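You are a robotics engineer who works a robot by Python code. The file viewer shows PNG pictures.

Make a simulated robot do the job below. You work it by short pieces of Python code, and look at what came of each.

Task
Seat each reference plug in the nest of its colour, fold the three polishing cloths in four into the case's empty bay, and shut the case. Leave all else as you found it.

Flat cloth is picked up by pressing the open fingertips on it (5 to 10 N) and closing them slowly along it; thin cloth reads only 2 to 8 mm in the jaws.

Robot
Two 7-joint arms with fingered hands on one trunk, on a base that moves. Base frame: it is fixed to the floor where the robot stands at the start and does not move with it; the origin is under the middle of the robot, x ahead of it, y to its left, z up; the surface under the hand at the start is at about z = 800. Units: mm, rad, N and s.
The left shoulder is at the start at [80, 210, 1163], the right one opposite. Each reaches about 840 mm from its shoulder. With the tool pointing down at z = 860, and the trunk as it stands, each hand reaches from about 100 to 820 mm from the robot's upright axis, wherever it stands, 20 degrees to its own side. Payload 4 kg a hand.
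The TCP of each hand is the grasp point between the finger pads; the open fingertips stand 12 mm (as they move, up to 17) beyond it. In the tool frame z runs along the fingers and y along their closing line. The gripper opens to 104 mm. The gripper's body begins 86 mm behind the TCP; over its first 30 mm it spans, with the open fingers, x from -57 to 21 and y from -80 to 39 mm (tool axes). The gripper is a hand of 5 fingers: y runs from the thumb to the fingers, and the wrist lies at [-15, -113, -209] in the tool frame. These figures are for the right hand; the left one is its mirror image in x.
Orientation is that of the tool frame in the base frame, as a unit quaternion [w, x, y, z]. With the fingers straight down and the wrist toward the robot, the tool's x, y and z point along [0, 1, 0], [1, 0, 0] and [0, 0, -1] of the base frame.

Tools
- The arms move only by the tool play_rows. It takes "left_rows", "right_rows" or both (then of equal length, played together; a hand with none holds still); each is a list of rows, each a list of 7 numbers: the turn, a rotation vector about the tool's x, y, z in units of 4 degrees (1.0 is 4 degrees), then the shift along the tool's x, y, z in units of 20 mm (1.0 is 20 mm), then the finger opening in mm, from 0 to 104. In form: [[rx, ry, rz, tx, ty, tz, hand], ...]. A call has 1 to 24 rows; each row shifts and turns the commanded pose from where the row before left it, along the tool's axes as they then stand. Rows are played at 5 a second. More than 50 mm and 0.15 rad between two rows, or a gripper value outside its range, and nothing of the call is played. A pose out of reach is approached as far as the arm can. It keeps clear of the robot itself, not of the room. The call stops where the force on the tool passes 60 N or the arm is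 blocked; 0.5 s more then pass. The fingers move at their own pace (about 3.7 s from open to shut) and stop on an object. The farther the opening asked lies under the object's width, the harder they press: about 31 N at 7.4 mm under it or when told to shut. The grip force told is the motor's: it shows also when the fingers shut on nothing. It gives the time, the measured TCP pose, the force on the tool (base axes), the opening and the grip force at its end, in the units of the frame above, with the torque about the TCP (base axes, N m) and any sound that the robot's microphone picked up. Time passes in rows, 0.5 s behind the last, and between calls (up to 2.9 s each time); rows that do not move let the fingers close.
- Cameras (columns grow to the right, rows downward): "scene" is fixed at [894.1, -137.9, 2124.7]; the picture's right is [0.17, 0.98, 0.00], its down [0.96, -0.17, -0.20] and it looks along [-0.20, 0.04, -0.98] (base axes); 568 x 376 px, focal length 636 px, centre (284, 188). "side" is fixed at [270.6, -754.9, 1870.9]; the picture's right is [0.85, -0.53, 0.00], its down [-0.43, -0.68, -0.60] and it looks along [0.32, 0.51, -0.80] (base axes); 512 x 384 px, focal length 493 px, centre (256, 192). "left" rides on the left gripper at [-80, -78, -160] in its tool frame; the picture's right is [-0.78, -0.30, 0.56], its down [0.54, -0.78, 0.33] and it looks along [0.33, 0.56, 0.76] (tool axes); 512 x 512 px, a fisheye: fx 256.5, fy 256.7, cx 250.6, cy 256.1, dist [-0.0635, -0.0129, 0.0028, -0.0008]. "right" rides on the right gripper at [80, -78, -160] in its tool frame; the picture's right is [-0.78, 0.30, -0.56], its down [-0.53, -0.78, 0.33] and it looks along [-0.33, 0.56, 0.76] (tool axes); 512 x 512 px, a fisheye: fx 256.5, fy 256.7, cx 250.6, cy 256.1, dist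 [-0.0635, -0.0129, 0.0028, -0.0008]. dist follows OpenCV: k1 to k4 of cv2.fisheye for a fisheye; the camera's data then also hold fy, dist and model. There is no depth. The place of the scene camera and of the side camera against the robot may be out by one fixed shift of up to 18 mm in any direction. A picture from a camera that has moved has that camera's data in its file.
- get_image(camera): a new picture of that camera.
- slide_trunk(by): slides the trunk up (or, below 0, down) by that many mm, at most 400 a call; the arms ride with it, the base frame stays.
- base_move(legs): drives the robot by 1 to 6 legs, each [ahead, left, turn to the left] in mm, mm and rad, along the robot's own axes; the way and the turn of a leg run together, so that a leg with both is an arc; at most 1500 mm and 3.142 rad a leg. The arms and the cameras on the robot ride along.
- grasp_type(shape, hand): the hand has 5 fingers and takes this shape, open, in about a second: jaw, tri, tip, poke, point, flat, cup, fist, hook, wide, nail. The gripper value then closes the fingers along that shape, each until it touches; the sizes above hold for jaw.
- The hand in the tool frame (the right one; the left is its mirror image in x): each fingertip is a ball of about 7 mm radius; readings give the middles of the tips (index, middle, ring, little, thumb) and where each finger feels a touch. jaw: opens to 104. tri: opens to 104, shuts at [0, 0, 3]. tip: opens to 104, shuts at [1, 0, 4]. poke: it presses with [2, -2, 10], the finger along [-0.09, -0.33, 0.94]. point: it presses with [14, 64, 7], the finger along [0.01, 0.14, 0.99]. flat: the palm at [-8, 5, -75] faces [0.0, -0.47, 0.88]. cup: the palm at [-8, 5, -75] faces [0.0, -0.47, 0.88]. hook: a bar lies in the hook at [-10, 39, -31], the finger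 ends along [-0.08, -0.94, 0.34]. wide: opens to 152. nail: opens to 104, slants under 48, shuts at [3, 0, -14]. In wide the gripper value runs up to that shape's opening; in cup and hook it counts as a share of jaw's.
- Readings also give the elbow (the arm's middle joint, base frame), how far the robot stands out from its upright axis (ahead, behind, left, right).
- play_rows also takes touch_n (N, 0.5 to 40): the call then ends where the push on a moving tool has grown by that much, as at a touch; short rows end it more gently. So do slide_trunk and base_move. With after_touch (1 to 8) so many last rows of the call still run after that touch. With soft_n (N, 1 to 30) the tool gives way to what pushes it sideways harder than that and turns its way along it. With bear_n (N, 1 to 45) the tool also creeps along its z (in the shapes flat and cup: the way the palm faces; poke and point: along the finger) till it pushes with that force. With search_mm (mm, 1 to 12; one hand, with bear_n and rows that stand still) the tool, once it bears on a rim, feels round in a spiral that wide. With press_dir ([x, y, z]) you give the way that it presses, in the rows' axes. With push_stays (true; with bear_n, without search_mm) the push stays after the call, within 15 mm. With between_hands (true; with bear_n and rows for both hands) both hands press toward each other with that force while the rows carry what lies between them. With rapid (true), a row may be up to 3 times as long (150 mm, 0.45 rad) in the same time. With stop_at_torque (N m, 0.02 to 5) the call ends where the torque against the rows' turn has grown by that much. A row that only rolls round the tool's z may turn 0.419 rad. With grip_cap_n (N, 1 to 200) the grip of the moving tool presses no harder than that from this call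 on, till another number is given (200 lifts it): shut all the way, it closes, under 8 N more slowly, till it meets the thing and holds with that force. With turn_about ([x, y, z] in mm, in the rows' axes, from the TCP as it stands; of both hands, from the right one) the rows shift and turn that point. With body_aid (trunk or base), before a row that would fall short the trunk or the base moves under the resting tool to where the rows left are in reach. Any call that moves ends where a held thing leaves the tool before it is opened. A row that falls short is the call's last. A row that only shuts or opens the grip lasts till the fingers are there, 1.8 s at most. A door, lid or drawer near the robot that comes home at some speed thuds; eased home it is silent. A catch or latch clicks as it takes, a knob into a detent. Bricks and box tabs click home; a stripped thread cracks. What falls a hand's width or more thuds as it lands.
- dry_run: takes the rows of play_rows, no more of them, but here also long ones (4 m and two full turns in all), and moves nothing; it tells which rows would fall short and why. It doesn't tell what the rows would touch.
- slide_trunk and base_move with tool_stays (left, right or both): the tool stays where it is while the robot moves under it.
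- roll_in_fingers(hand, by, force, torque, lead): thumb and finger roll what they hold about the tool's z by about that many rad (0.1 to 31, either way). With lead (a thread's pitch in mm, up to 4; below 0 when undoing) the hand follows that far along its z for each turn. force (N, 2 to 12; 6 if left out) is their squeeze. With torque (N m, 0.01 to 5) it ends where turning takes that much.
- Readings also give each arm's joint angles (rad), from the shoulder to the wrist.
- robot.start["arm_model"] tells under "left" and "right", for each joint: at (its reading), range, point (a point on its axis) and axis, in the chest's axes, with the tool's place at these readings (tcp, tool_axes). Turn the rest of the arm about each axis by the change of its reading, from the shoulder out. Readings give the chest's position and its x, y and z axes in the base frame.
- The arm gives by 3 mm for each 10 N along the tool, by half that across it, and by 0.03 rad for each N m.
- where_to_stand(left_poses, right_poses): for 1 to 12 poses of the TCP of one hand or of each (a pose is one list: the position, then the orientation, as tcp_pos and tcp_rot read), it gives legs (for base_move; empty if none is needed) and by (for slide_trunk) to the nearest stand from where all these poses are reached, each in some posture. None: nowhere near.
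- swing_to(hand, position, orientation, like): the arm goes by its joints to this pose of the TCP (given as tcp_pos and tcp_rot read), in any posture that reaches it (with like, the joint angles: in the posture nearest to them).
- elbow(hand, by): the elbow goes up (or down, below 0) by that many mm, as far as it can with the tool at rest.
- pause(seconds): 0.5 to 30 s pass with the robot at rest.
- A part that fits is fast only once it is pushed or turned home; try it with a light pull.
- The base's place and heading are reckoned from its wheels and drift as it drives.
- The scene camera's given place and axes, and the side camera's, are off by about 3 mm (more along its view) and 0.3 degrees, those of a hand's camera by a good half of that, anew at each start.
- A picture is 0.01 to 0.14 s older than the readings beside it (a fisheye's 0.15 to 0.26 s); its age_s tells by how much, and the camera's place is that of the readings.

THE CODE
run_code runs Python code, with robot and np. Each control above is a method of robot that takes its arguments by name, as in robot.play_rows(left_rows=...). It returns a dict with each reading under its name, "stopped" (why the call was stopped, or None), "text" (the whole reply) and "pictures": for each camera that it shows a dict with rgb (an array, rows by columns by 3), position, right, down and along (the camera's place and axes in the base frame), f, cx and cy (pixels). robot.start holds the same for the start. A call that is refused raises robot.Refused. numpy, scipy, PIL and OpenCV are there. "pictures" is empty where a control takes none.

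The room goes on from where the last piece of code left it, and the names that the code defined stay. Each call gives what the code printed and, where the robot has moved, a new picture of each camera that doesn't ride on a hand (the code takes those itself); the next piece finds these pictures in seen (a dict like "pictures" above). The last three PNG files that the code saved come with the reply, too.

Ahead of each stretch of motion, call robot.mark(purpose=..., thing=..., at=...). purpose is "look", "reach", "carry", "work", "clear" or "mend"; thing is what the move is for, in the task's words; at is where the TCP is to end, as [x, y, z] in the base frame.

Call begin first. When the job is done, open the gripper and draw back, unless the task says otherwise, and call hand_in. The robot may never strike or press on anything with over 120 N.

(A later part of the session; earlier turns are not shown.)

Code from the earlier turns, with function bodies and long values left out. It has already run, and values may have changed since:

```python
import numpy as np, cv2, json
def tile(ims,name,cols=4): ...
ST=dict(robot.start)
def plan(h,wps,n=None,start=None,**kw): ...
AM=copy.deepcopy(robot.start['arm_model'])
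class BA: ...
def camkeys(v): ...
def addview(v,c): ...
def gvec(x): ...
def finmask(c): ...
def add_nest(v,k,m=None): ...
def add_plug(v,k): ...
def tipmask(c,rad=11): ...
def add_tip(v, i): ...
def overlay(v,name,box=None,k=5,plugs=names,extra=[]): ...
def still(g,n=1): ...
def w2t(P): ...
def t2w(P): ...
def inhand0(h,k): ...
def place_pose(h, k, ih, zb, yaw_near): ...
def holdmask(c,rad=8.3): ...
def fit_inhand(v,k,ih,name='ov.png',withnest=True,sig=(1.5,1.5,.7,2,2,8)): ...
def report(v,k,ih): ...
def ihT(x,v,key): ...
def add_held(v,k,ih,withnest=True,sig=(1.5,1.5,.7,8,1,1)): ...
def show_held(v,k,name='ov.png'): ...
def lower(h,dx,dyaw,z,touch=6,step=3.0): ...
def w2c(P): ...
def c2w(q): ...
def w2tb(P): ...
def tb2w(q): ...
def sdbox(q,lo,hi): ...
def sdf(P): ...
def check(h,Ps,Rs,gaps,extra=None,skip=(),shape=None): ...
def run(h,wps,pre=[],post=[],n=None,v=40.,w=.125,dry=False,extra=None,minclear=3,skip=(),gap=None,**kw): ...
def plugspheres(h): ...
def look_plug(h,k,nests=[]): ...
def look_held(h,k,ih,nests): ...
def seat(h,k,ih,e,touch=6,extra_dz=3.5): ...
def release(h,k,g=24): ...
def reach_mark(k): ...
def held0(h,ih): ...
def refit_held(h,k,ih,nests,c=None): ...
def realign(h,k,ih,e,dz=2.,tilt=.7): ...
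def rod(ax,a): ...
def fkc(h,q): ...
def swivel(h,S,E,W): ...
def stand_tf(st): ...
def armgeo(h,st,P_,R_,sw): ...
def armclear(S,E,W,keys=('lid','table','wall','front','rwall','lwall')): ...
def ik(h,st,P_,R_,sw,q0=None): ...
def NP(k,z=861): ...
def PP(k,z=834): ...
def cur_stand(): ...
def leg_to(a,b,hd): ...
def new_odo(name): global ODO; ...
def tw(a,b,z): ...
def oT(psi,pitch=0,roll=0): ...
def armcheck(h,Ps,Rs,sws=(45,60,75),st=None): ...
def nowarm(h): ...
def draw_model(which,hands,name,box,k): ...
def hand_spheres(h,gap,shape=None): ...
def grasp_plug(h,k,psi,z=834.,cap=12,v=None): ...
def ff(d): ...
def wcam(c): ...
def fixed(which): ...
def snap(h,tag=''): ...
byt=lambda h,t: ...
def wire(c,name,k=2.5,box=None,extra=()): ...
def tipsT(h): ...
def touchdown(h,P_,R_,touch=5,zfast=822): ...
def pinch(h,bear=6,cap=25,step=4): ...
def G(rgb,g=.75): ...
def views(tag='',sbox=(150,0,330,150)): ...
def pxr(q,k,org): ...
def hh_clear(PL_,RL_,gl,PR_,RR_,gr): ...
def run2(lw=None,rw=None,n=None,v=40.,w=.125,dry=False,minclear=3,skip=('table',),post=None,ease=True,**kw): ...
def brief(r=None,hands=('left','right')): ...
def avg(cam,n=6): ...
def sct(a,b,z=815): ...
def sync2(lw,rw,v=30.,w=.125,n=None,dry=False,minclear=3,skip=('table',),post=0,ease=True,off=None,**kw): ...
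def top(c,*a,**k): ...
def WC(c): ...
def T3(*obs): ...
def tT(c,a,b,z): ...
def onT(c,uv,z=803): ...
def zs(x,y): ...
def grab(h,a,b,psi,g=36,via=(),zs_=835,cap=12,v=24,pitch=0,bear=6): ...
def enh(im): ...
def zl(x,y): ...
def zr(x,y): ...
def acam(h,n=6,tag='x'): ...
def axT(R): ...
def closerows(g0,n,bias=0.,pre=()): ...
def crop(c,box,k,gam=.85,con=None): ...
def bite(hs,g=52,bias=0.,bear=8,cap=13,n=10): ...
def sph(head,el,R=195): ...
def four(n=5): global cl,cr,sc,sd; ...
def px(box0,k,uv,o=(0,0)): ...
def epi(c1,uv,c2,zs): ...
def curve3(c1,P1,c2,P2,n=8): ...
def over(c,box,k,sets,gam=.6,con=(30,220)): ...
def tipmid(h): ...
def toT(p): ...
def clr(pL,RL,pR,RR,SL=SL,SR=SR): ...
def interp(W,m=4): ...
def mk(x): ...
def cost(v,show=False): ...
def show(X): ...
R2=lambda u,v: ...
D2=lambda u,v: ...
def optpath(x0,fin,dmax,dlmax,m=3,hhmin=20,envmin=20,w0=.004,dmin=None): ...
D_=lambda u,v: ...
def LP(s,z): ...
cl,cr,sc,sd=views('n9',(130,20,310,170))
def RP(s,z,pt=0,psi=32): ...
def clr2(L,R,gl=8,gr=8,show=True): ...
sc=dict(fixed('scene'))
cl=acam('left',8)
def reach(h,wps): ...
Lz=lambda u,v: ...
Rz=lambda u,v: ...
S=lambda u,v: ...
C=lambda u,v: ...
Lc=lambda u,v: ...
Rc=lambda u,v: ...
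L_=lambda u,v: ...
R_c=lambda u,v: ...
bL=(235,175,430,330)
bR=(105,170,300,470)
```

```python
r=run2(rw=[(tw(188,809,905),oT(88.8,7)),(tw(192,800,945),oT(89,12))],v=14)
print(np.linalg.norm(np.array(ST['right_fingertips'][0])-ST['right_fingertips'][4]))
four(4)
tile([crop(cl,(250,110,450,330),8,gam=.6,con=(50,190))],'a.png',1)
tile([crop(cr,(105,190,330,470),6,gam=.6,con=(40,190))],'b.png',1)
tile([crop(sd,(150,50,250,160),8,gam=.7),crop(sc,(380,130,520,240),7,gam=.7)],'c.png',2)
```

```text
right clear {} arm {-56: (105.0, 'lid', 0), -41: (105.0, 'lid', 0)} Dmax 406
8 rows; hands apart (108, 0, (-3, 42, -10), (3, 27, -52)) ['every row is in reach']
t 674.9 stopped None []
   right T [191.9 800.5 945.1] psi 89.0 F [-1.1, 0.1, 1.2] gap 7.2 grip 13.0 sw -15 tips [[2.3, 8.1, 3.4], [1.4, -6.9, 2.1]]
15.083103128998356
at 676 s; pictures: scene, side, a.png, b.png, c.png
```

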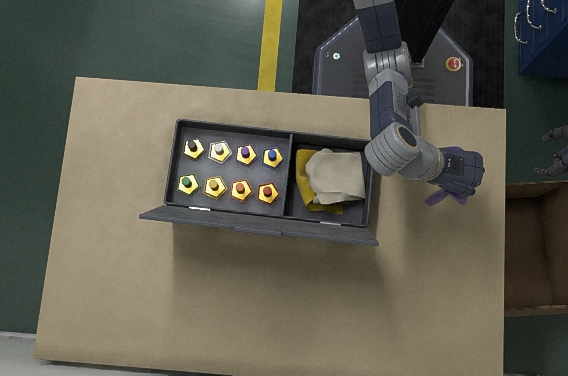

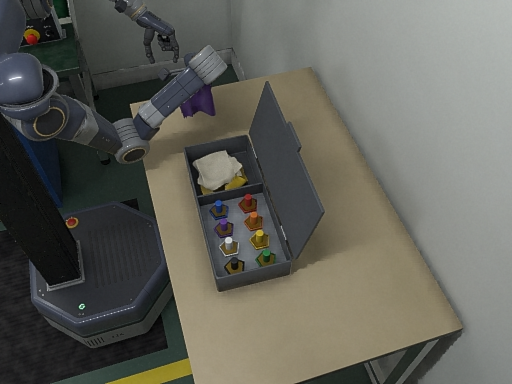

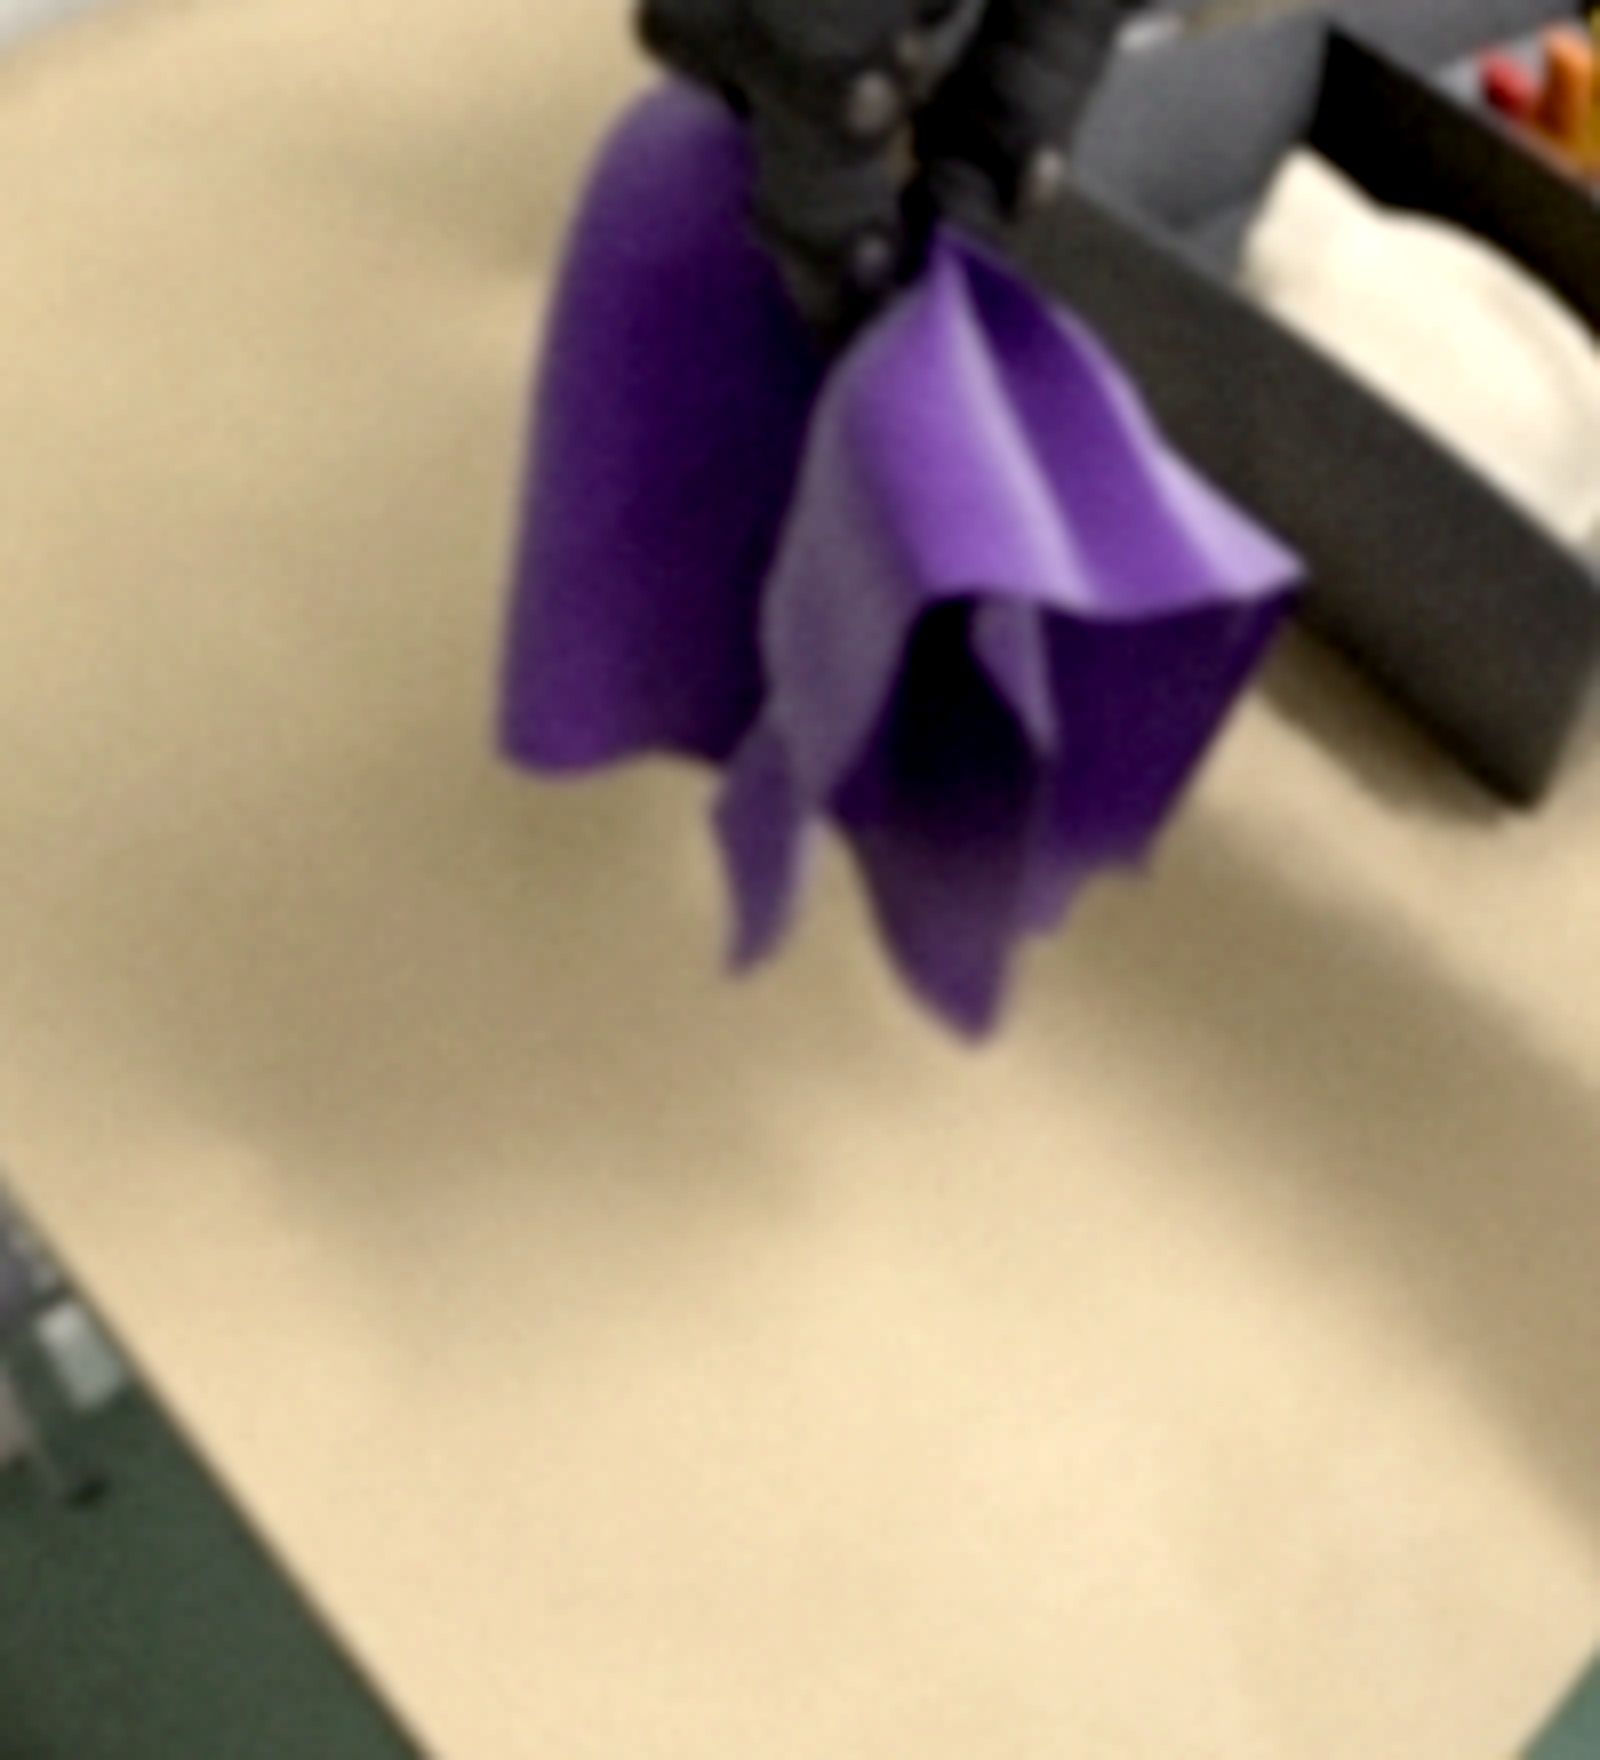

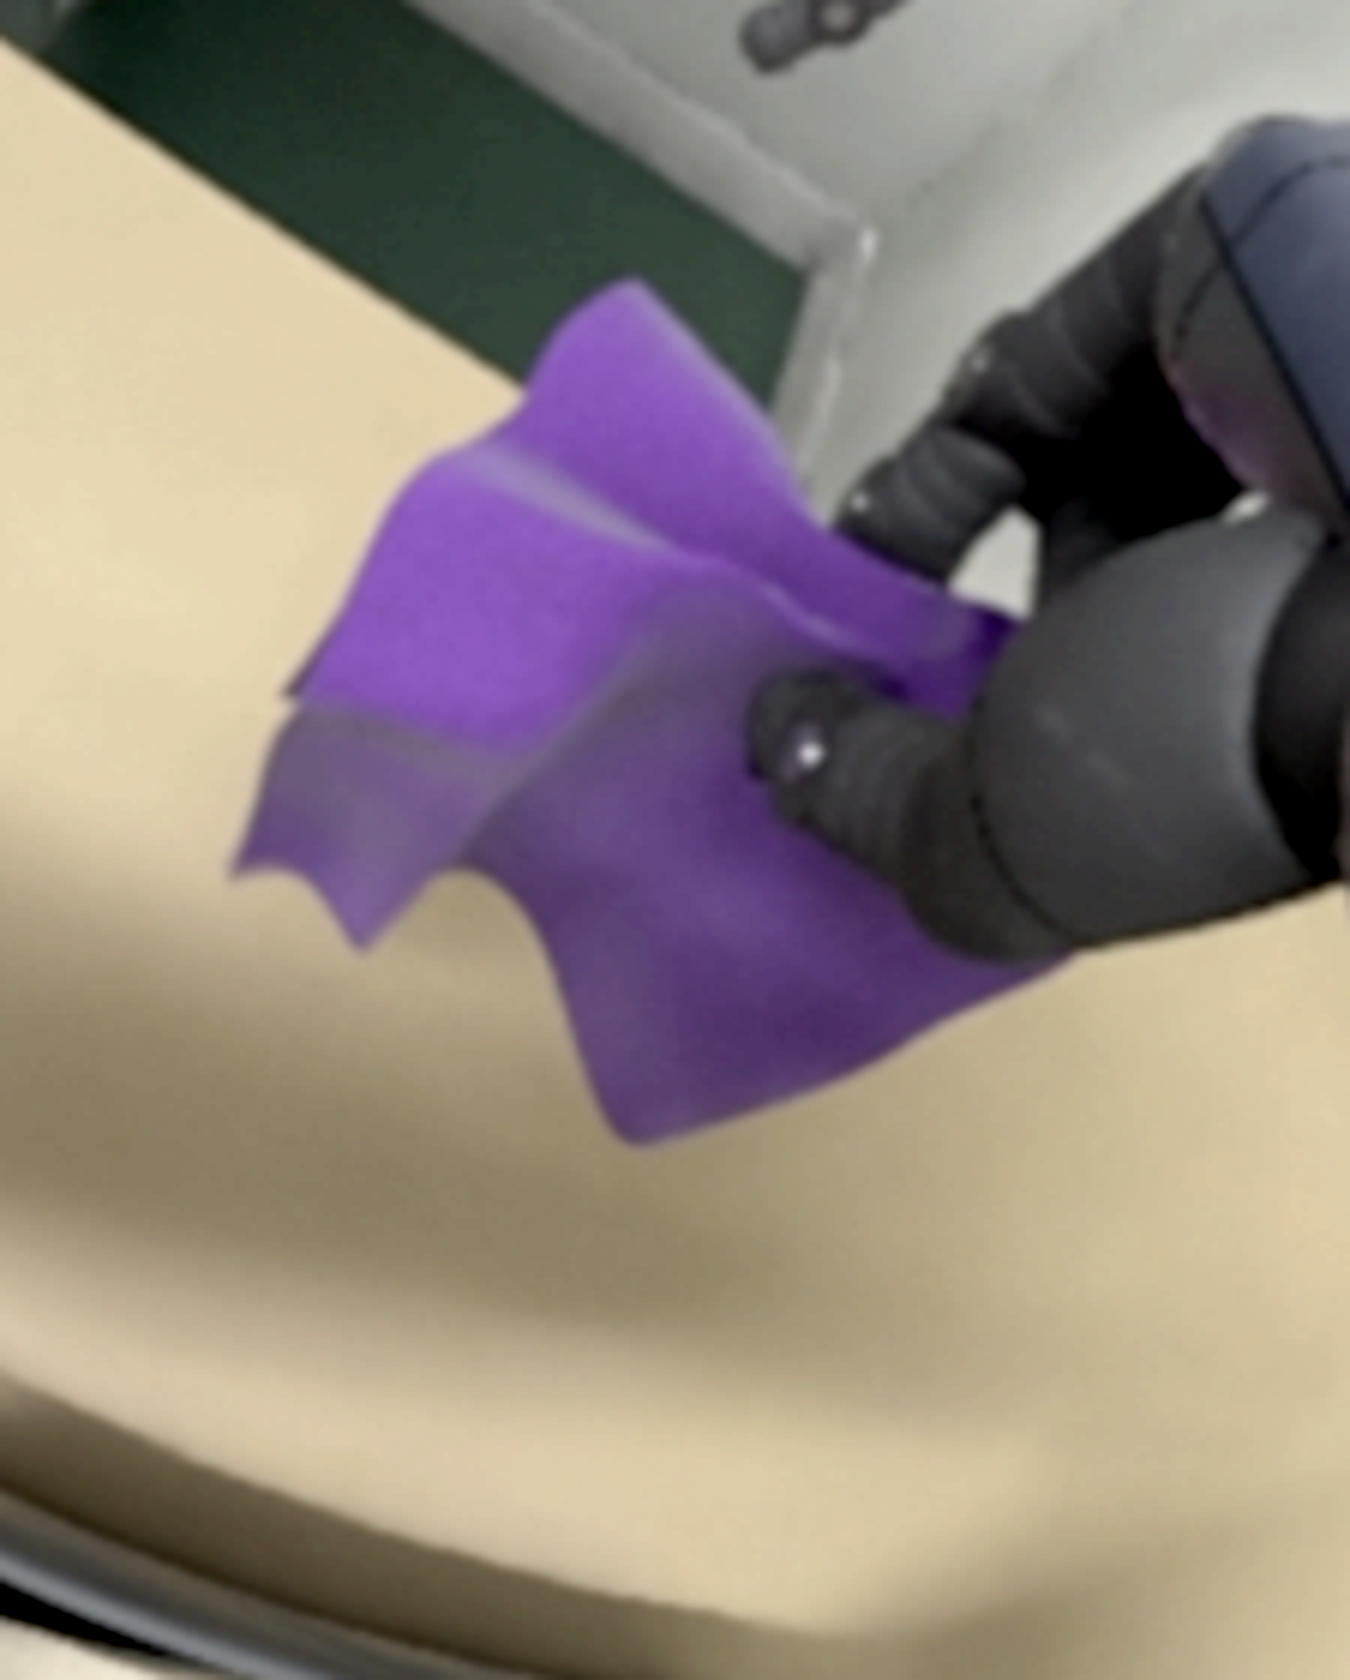

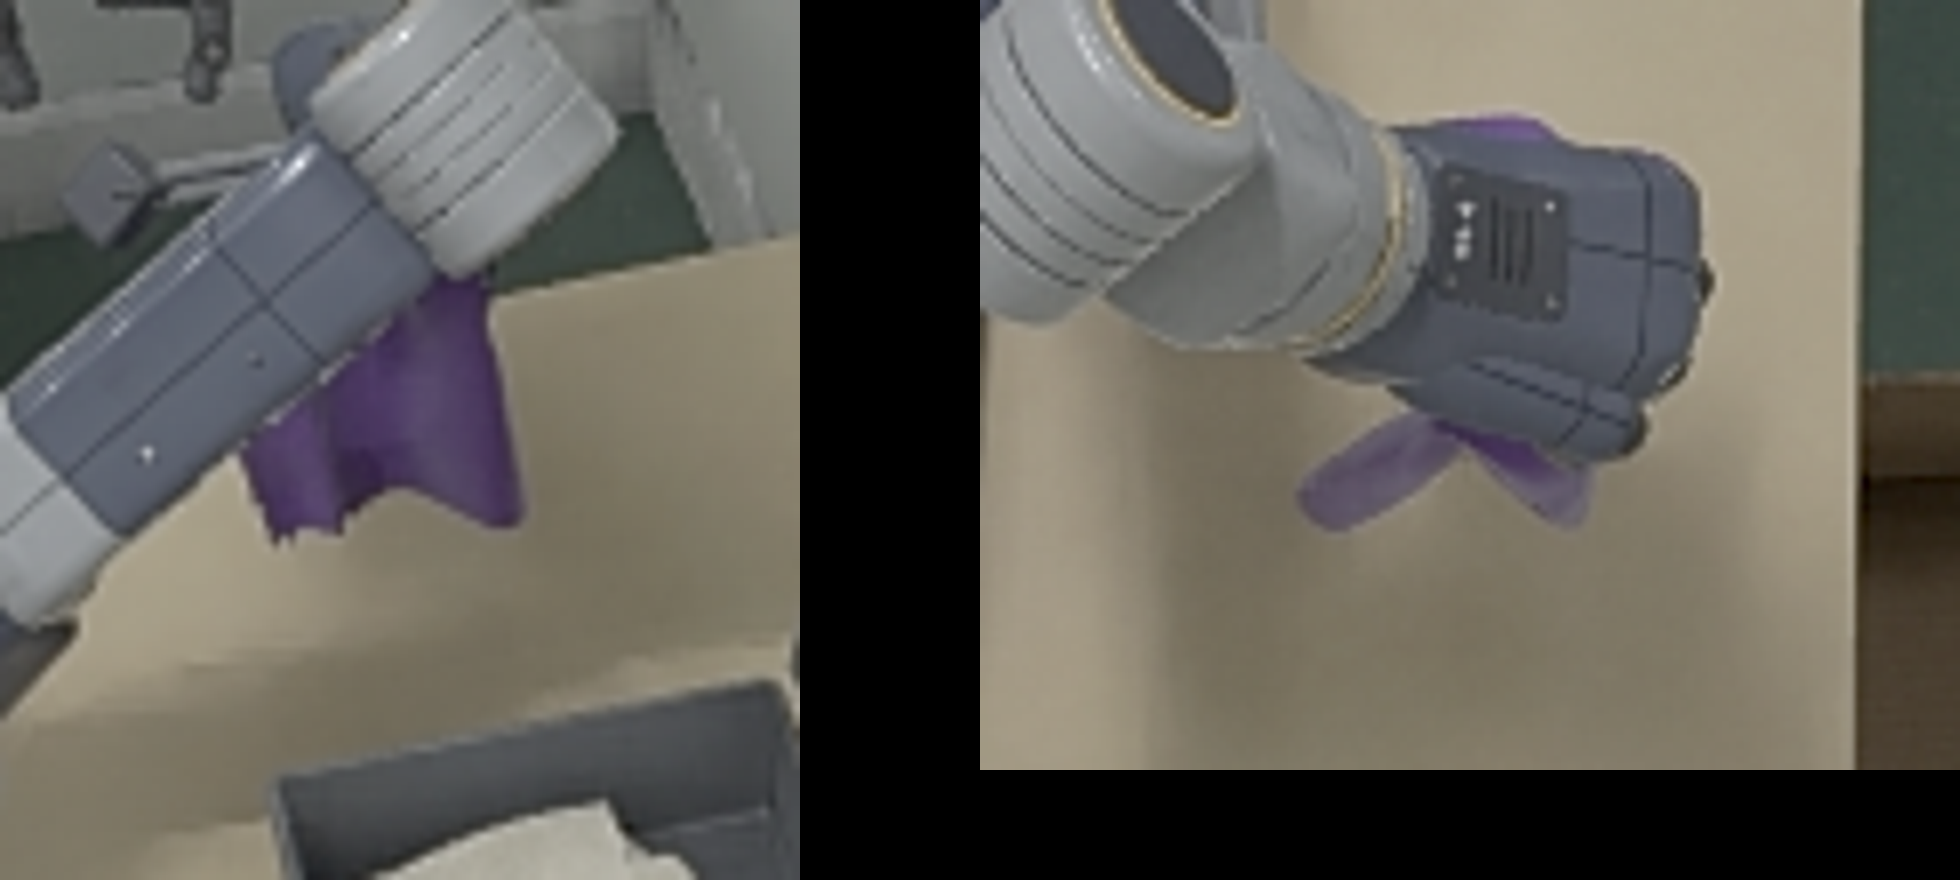

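```python
bL=(250,110); bR=(105,190)
L_=lambda u,v:(cl,px(bL,8,(u,v))); R_c=lambda u,v:(cr,px(bR,6,(u,v))); SD=lambda u,v:(sd,px((150,50),8,(u,v))); SC=lambda u,v:(sc,px((380,130),7,(u,v),(980,0)))
print('R spine corner',T3(R_c(640,1140),SD(512,520),SC(1320,512)))
print('L spine corner',T3(L_(520,765),SC(1578,518)))
print('R corner a',T3(L_(1142,872),R_c(235,878)),'R b',T3(L_(1050,930),R_c(365,950)),T3(R_c(365,950),SD(338,532)))
print('L inner corner',T3(L_(975,1045),R_c(285,693)),'hem top',T3(L_(1300,575),R_c(305,710)),T3(L_(930,595),R_c(635,280)))
print('elbow',toT(np.array(ST['right_elbow'])),nowarm('right'),ST['right_joint angles'])
wp=[(tw(203,720,925),oT(90,14)),(tw(207,650,908),oT(90,15)),(tw(207,570,898),oT(90,15)),(tw(207,525,874),oT(90,12))]
rows,Pq,Rq=plan('right',wp,v=20)
print(len(rows),check('right',Pq,Rq,[8]*len(Pq),skip=('table',)),armcheck('right',Pq,Rq,sws=(-45,-30,-15,0,15,30,50)))
print(robot.dry_run(right_rows=rows[:24])['text'])
```

```text
R spine corner (array([231.5, 765.3, 845. ]), array([ 0.6, -1.1,  0.5,  1. , -1.5, -0.5]))
L spine corner (array([227.3, 840. , 847.9]), array([-0.9, -0. , -1. , -1. ]))
R corner a (array([147. , 775.4, 849.5]), array([-0.3, -0.2, -0.3, -0. ])) R b (array([170.3, 780.1, 825.5]), array([-6.8, -5.4, -7. , -1. ])) (array([169.9, 772.3, 856.3]), array([-0.3, -0. ,  0.7, -0.4]))
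L inner corner (array([145.1, 815.4, 839.8]), array([0.5, 0.4, 0.6, 0.1])) hem top (array([136.5, 774.6, 921.2]), array([-0.4, -0.3, -0.3, -0.1])) (array([149.4, 843. , 944.7]), array([-0.1, -0.1, -0.1, -0. ]))
elbow [-19.72 660.25 923.  ] (-15, {'lid': 115.0, 'table': 67.0, 'wall': 353.0, 'front': 88.0, 'rwall': 372.0, 'lwall': 88.0}) [-0.506, 0.696, 0.421, 1.621, 0.639, -2.004, -1.042]
17 {'lwall': (24.8, 8, (0, -11, 3)), 'div': (17.1, 16, (0, -23, -12))} ({-45: (62.0, 'lid', 16), -30: (56.0, 'front', 15), -15: (61.0, 'table', 6), 0: (55.0, 'table', 4), 15: (62.0, 'lid', 16), 30: (62.0, 'lid', 16), 50: (62.0, 'lid', 16)}, 459)
every row is in reach
right fingertips at the last pose, as now bent (base frame): [[647.0, -16.0, 873.0], [652.0, -41.0, 932.0], [666.0, -49.0, 938.0], [677.0, -54.0, 943.0], [644.0, -31.0, 871.0]]
at 676 s; pictures: scene, side
```

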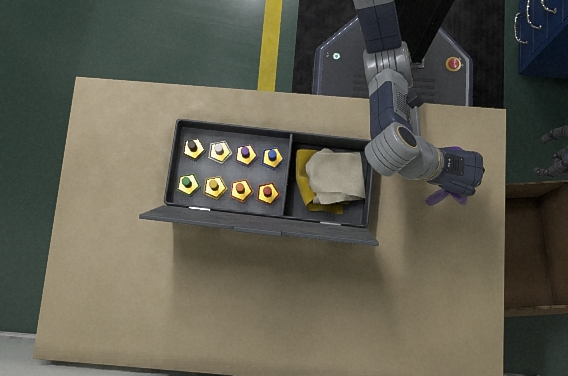

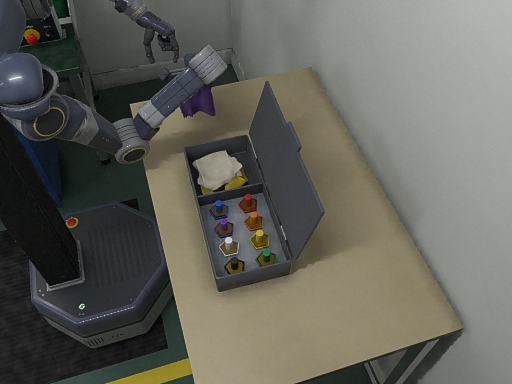

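```python
r=run2(rw=[(tw(202,735,928),oT(90,14)),(tw(206,660,910),oT(90,15)),(tw(206,600,903),oT(90,15))],v=17)
print(np.linalg.norm(np.array(ST['right_fingertips'][0])-ST['right_fingertips'][4]),ST['right_joint angles'])
four(4)
tile([crop(cl,(340,80,490,220),12,gam=.6,con=(40,200))],'a.png',1)
tile([crop(cr,(80,160,330,440),6,gam=.6,con=(30,200))],'b.png',1)
tile([crop(sd,(170,110,270,210),9,gam=.7),crop(sc,(290,130,420,240),7,gam=.7)],'c.png',2)
```

```text
right clear {'lwall': (25.6, 10, (0, -8, 3))} arm {-30: (62.0, 'front', 14), -15: (60.0, 'table', 8)} Dmax 429
15 rows; hands apart (139, 0, (-3, 42, -10), (3, 18, -10)) ['every row is in reach']
t 679.6 stopped None []
   right T [206.5 599.3 903.1] psi 90.0 F [-0.9, 0.9, 1.3] gap 7.2 grip 12.6 sw 10 tips [[2.3, 8.1, 3.4], [1.4, -6.9, 2.1]]
15.083103128998356 [0.517, 0.649, -0.286, 1.447, 1.216, -2.011, -1.264]
at 680 s; pictures: scene, side, a.png, b.png, c.png
```

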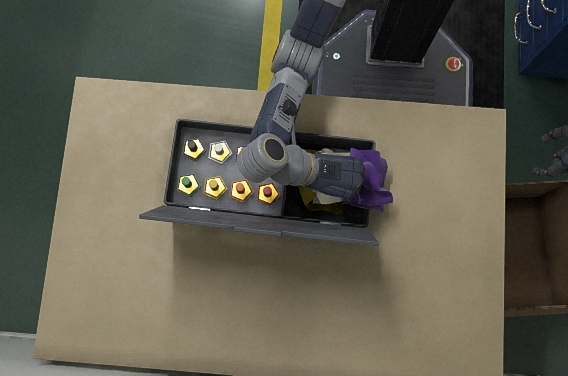

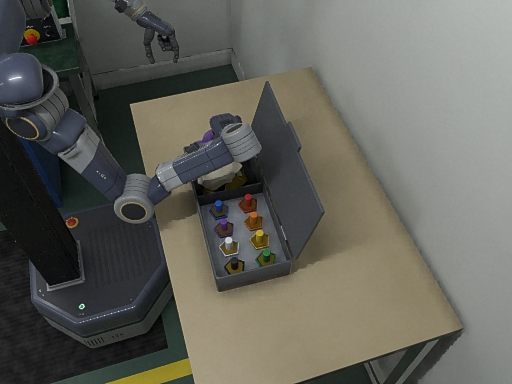

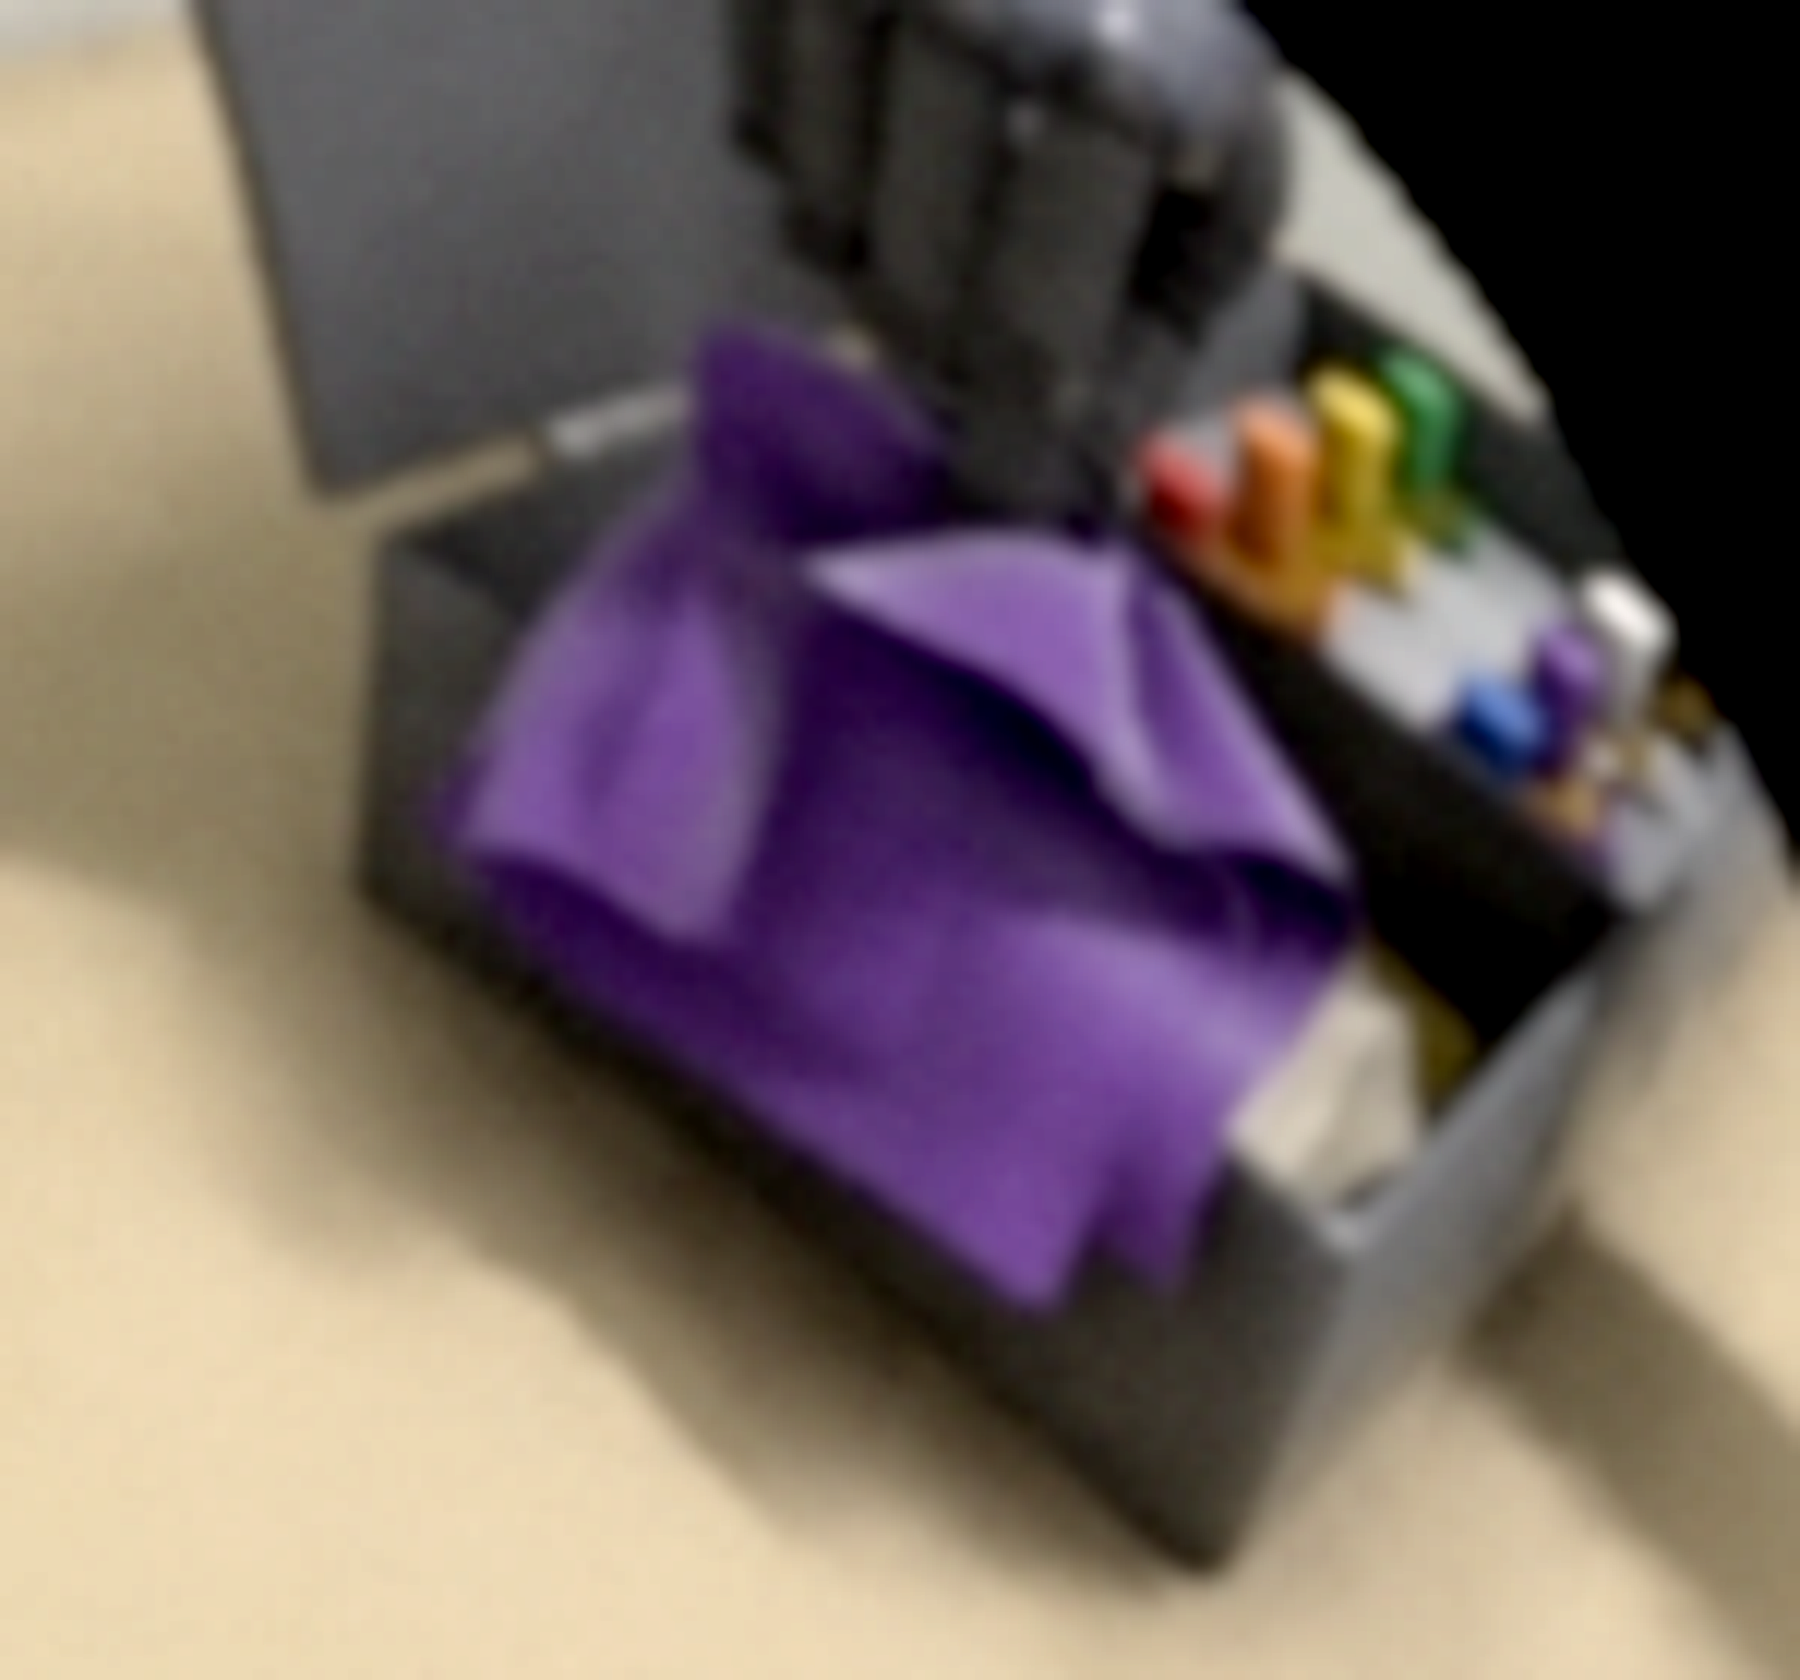

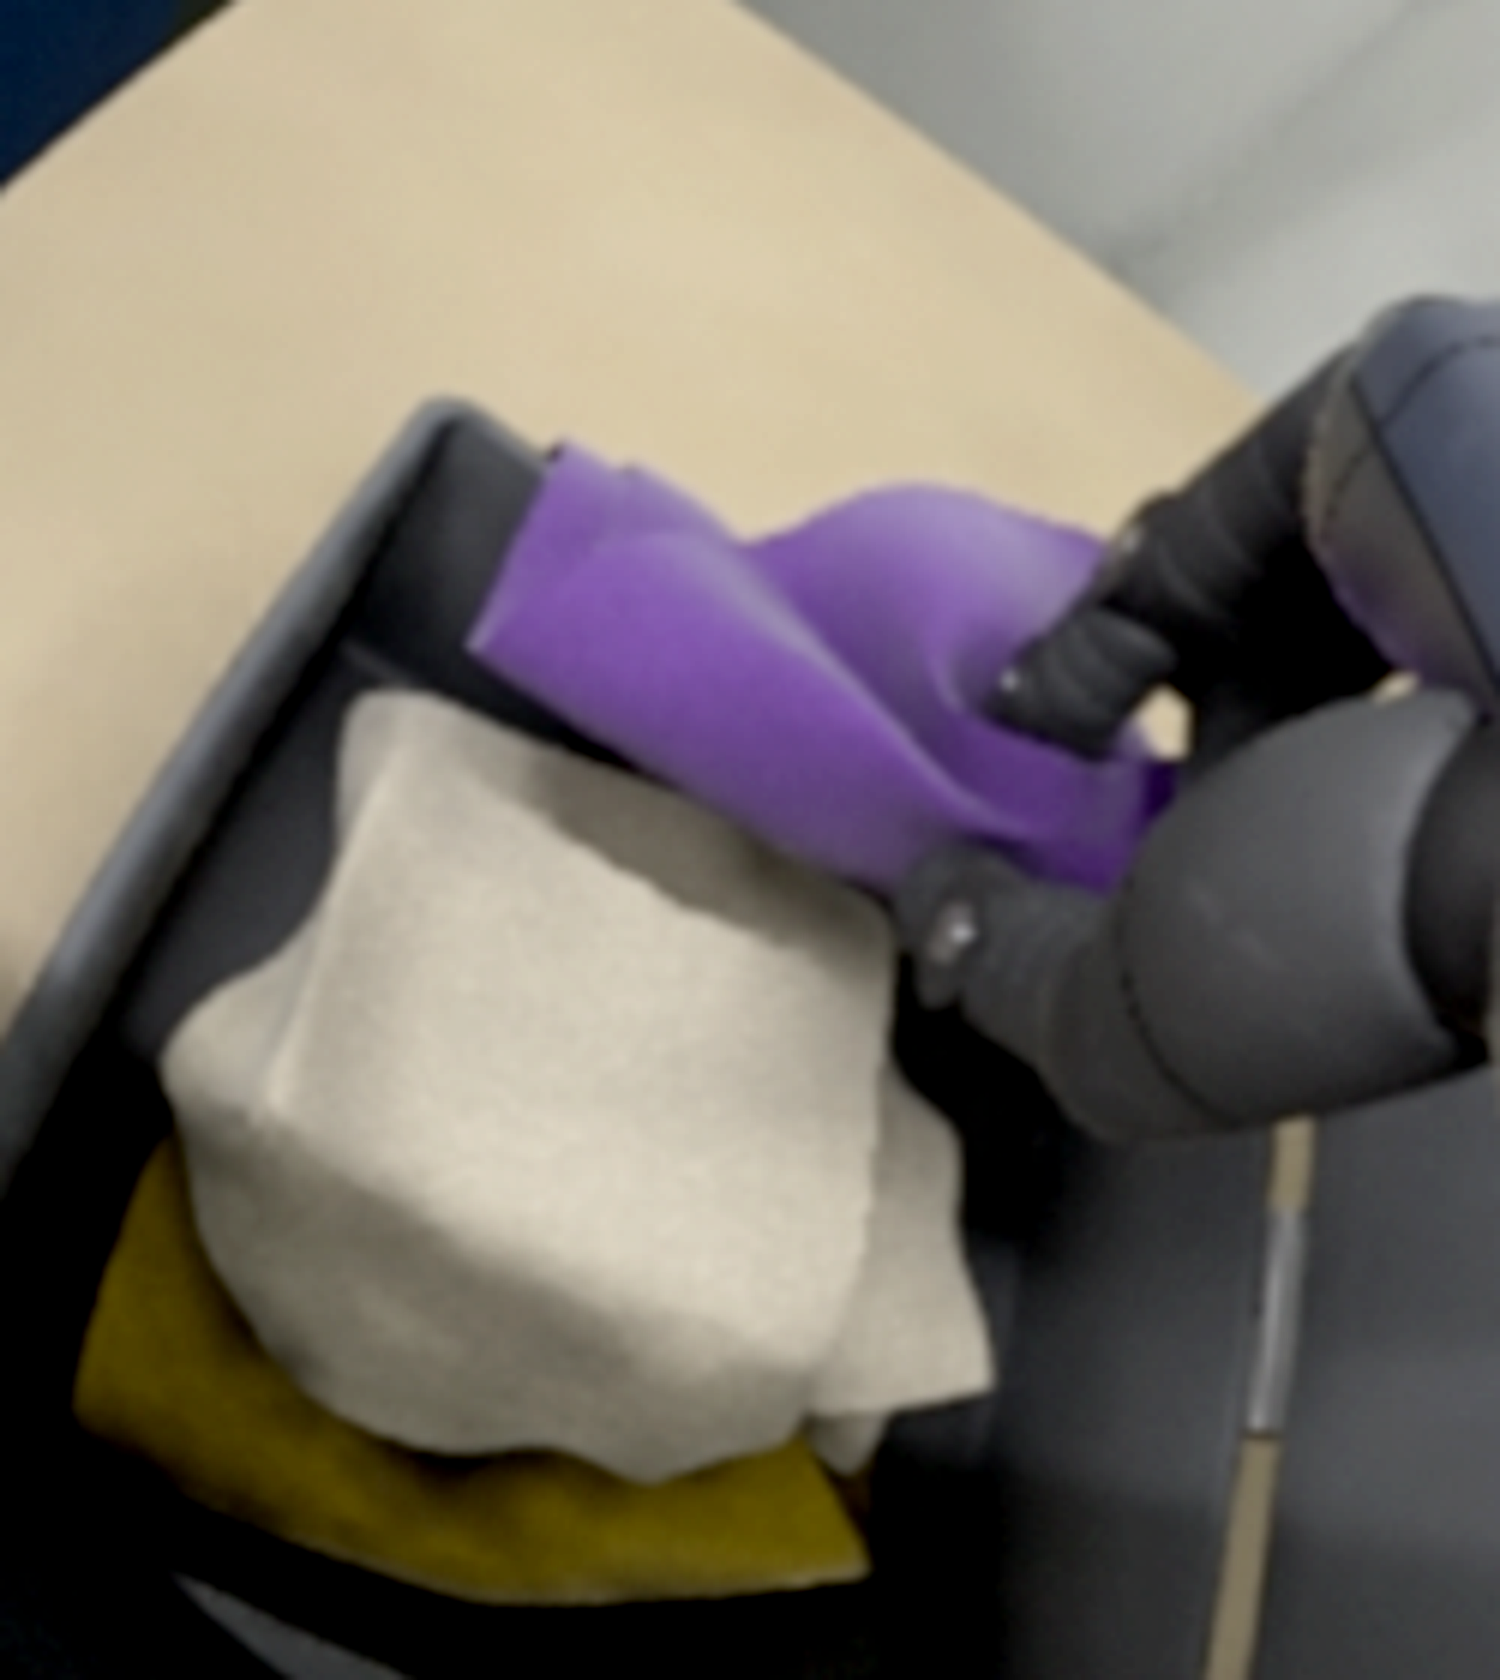

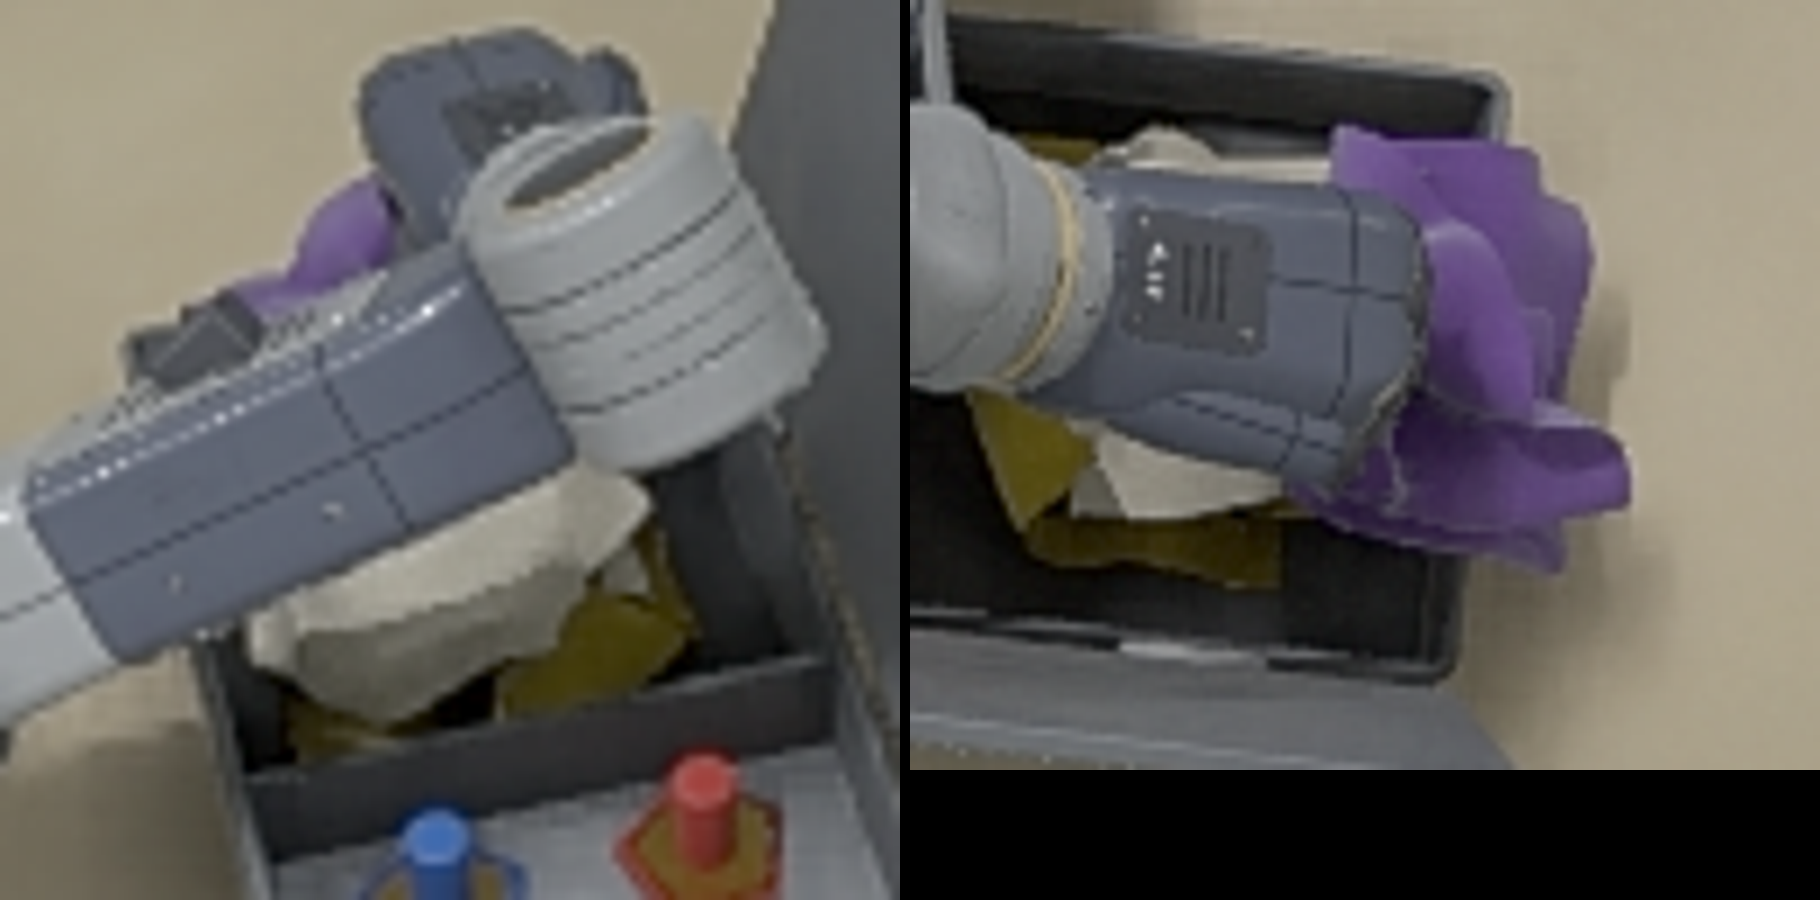

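```python
four(10)
bL=(368,98,462,195); 
tile([crop(cl,bL,18,gam=.6,con=(40,180))],'a.png',1)
bS=(340,142,402,218)
tile([crop(sc,bS,22,gam=.6,con=(50,200))],'b.png',1)
L_=lambda u,v:(cl,px((340,80),12,(u,v))); R_c=lambda u,v:(cr,px((80,160),6,(u,v))); SC=lambda u,v:(sc,px((290,130),7,(u,v),(910,0)))
print('inner L corner',T3(L_(1045,1315),SC(1582,210)))
print('R corner',T3(L_(1175,1290),SC(1535,150),R_c(565,440)))
print('spine end',T3(L_(460,845),SC(1628,490)))
print('top fold end',T3(L_(700,940),SC(1545,455)),T3(L_(700,940),SC(1610,430)))
print('hem kink',T3(L_(810,570),SC(1535,405)))
print('hem near',T3(L_(1350,885),SC(1340,130),R_c(470,650)))
print('spine top',T3(L_(720,330),SC(1290,495)))
```

```text
inner L corner (array([147.5, 677.7, 845.6]), array([-0.6, -0.1, -0.2, -0.6]))
R corner (array([136.3, 667.1, 858.6]), array([-1. , -2.2,  2.5,  0.7, -2.2,  0.2]))
spine end (array([237.2, 693.1, 865.6]), array([0.9, 0. , 0.5, 0.9]))
top fold end (array([219., 667., 851.]), array([-2.5, -0.1, -1.3, -2.6])) (array([211.5, 682.9, 862.8]), array([-3. , -0.1, -1.7, -3.2]))
hem kink (array([216.8, 655.5, 909.3]), array([-2.8,  0.1, -1.4, -2.9]))
hem near (array([140.1, 599.6, 888.5]), array([ 1.2,  1.7, -1.3, -1. ,  1.4,  0.1]))
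spine top (array([257.2, 594. , 913.5]), array([ 2.2, -0.2,  1. ,  2. ]))
at 680 s; pictures: a.png, b.png
```

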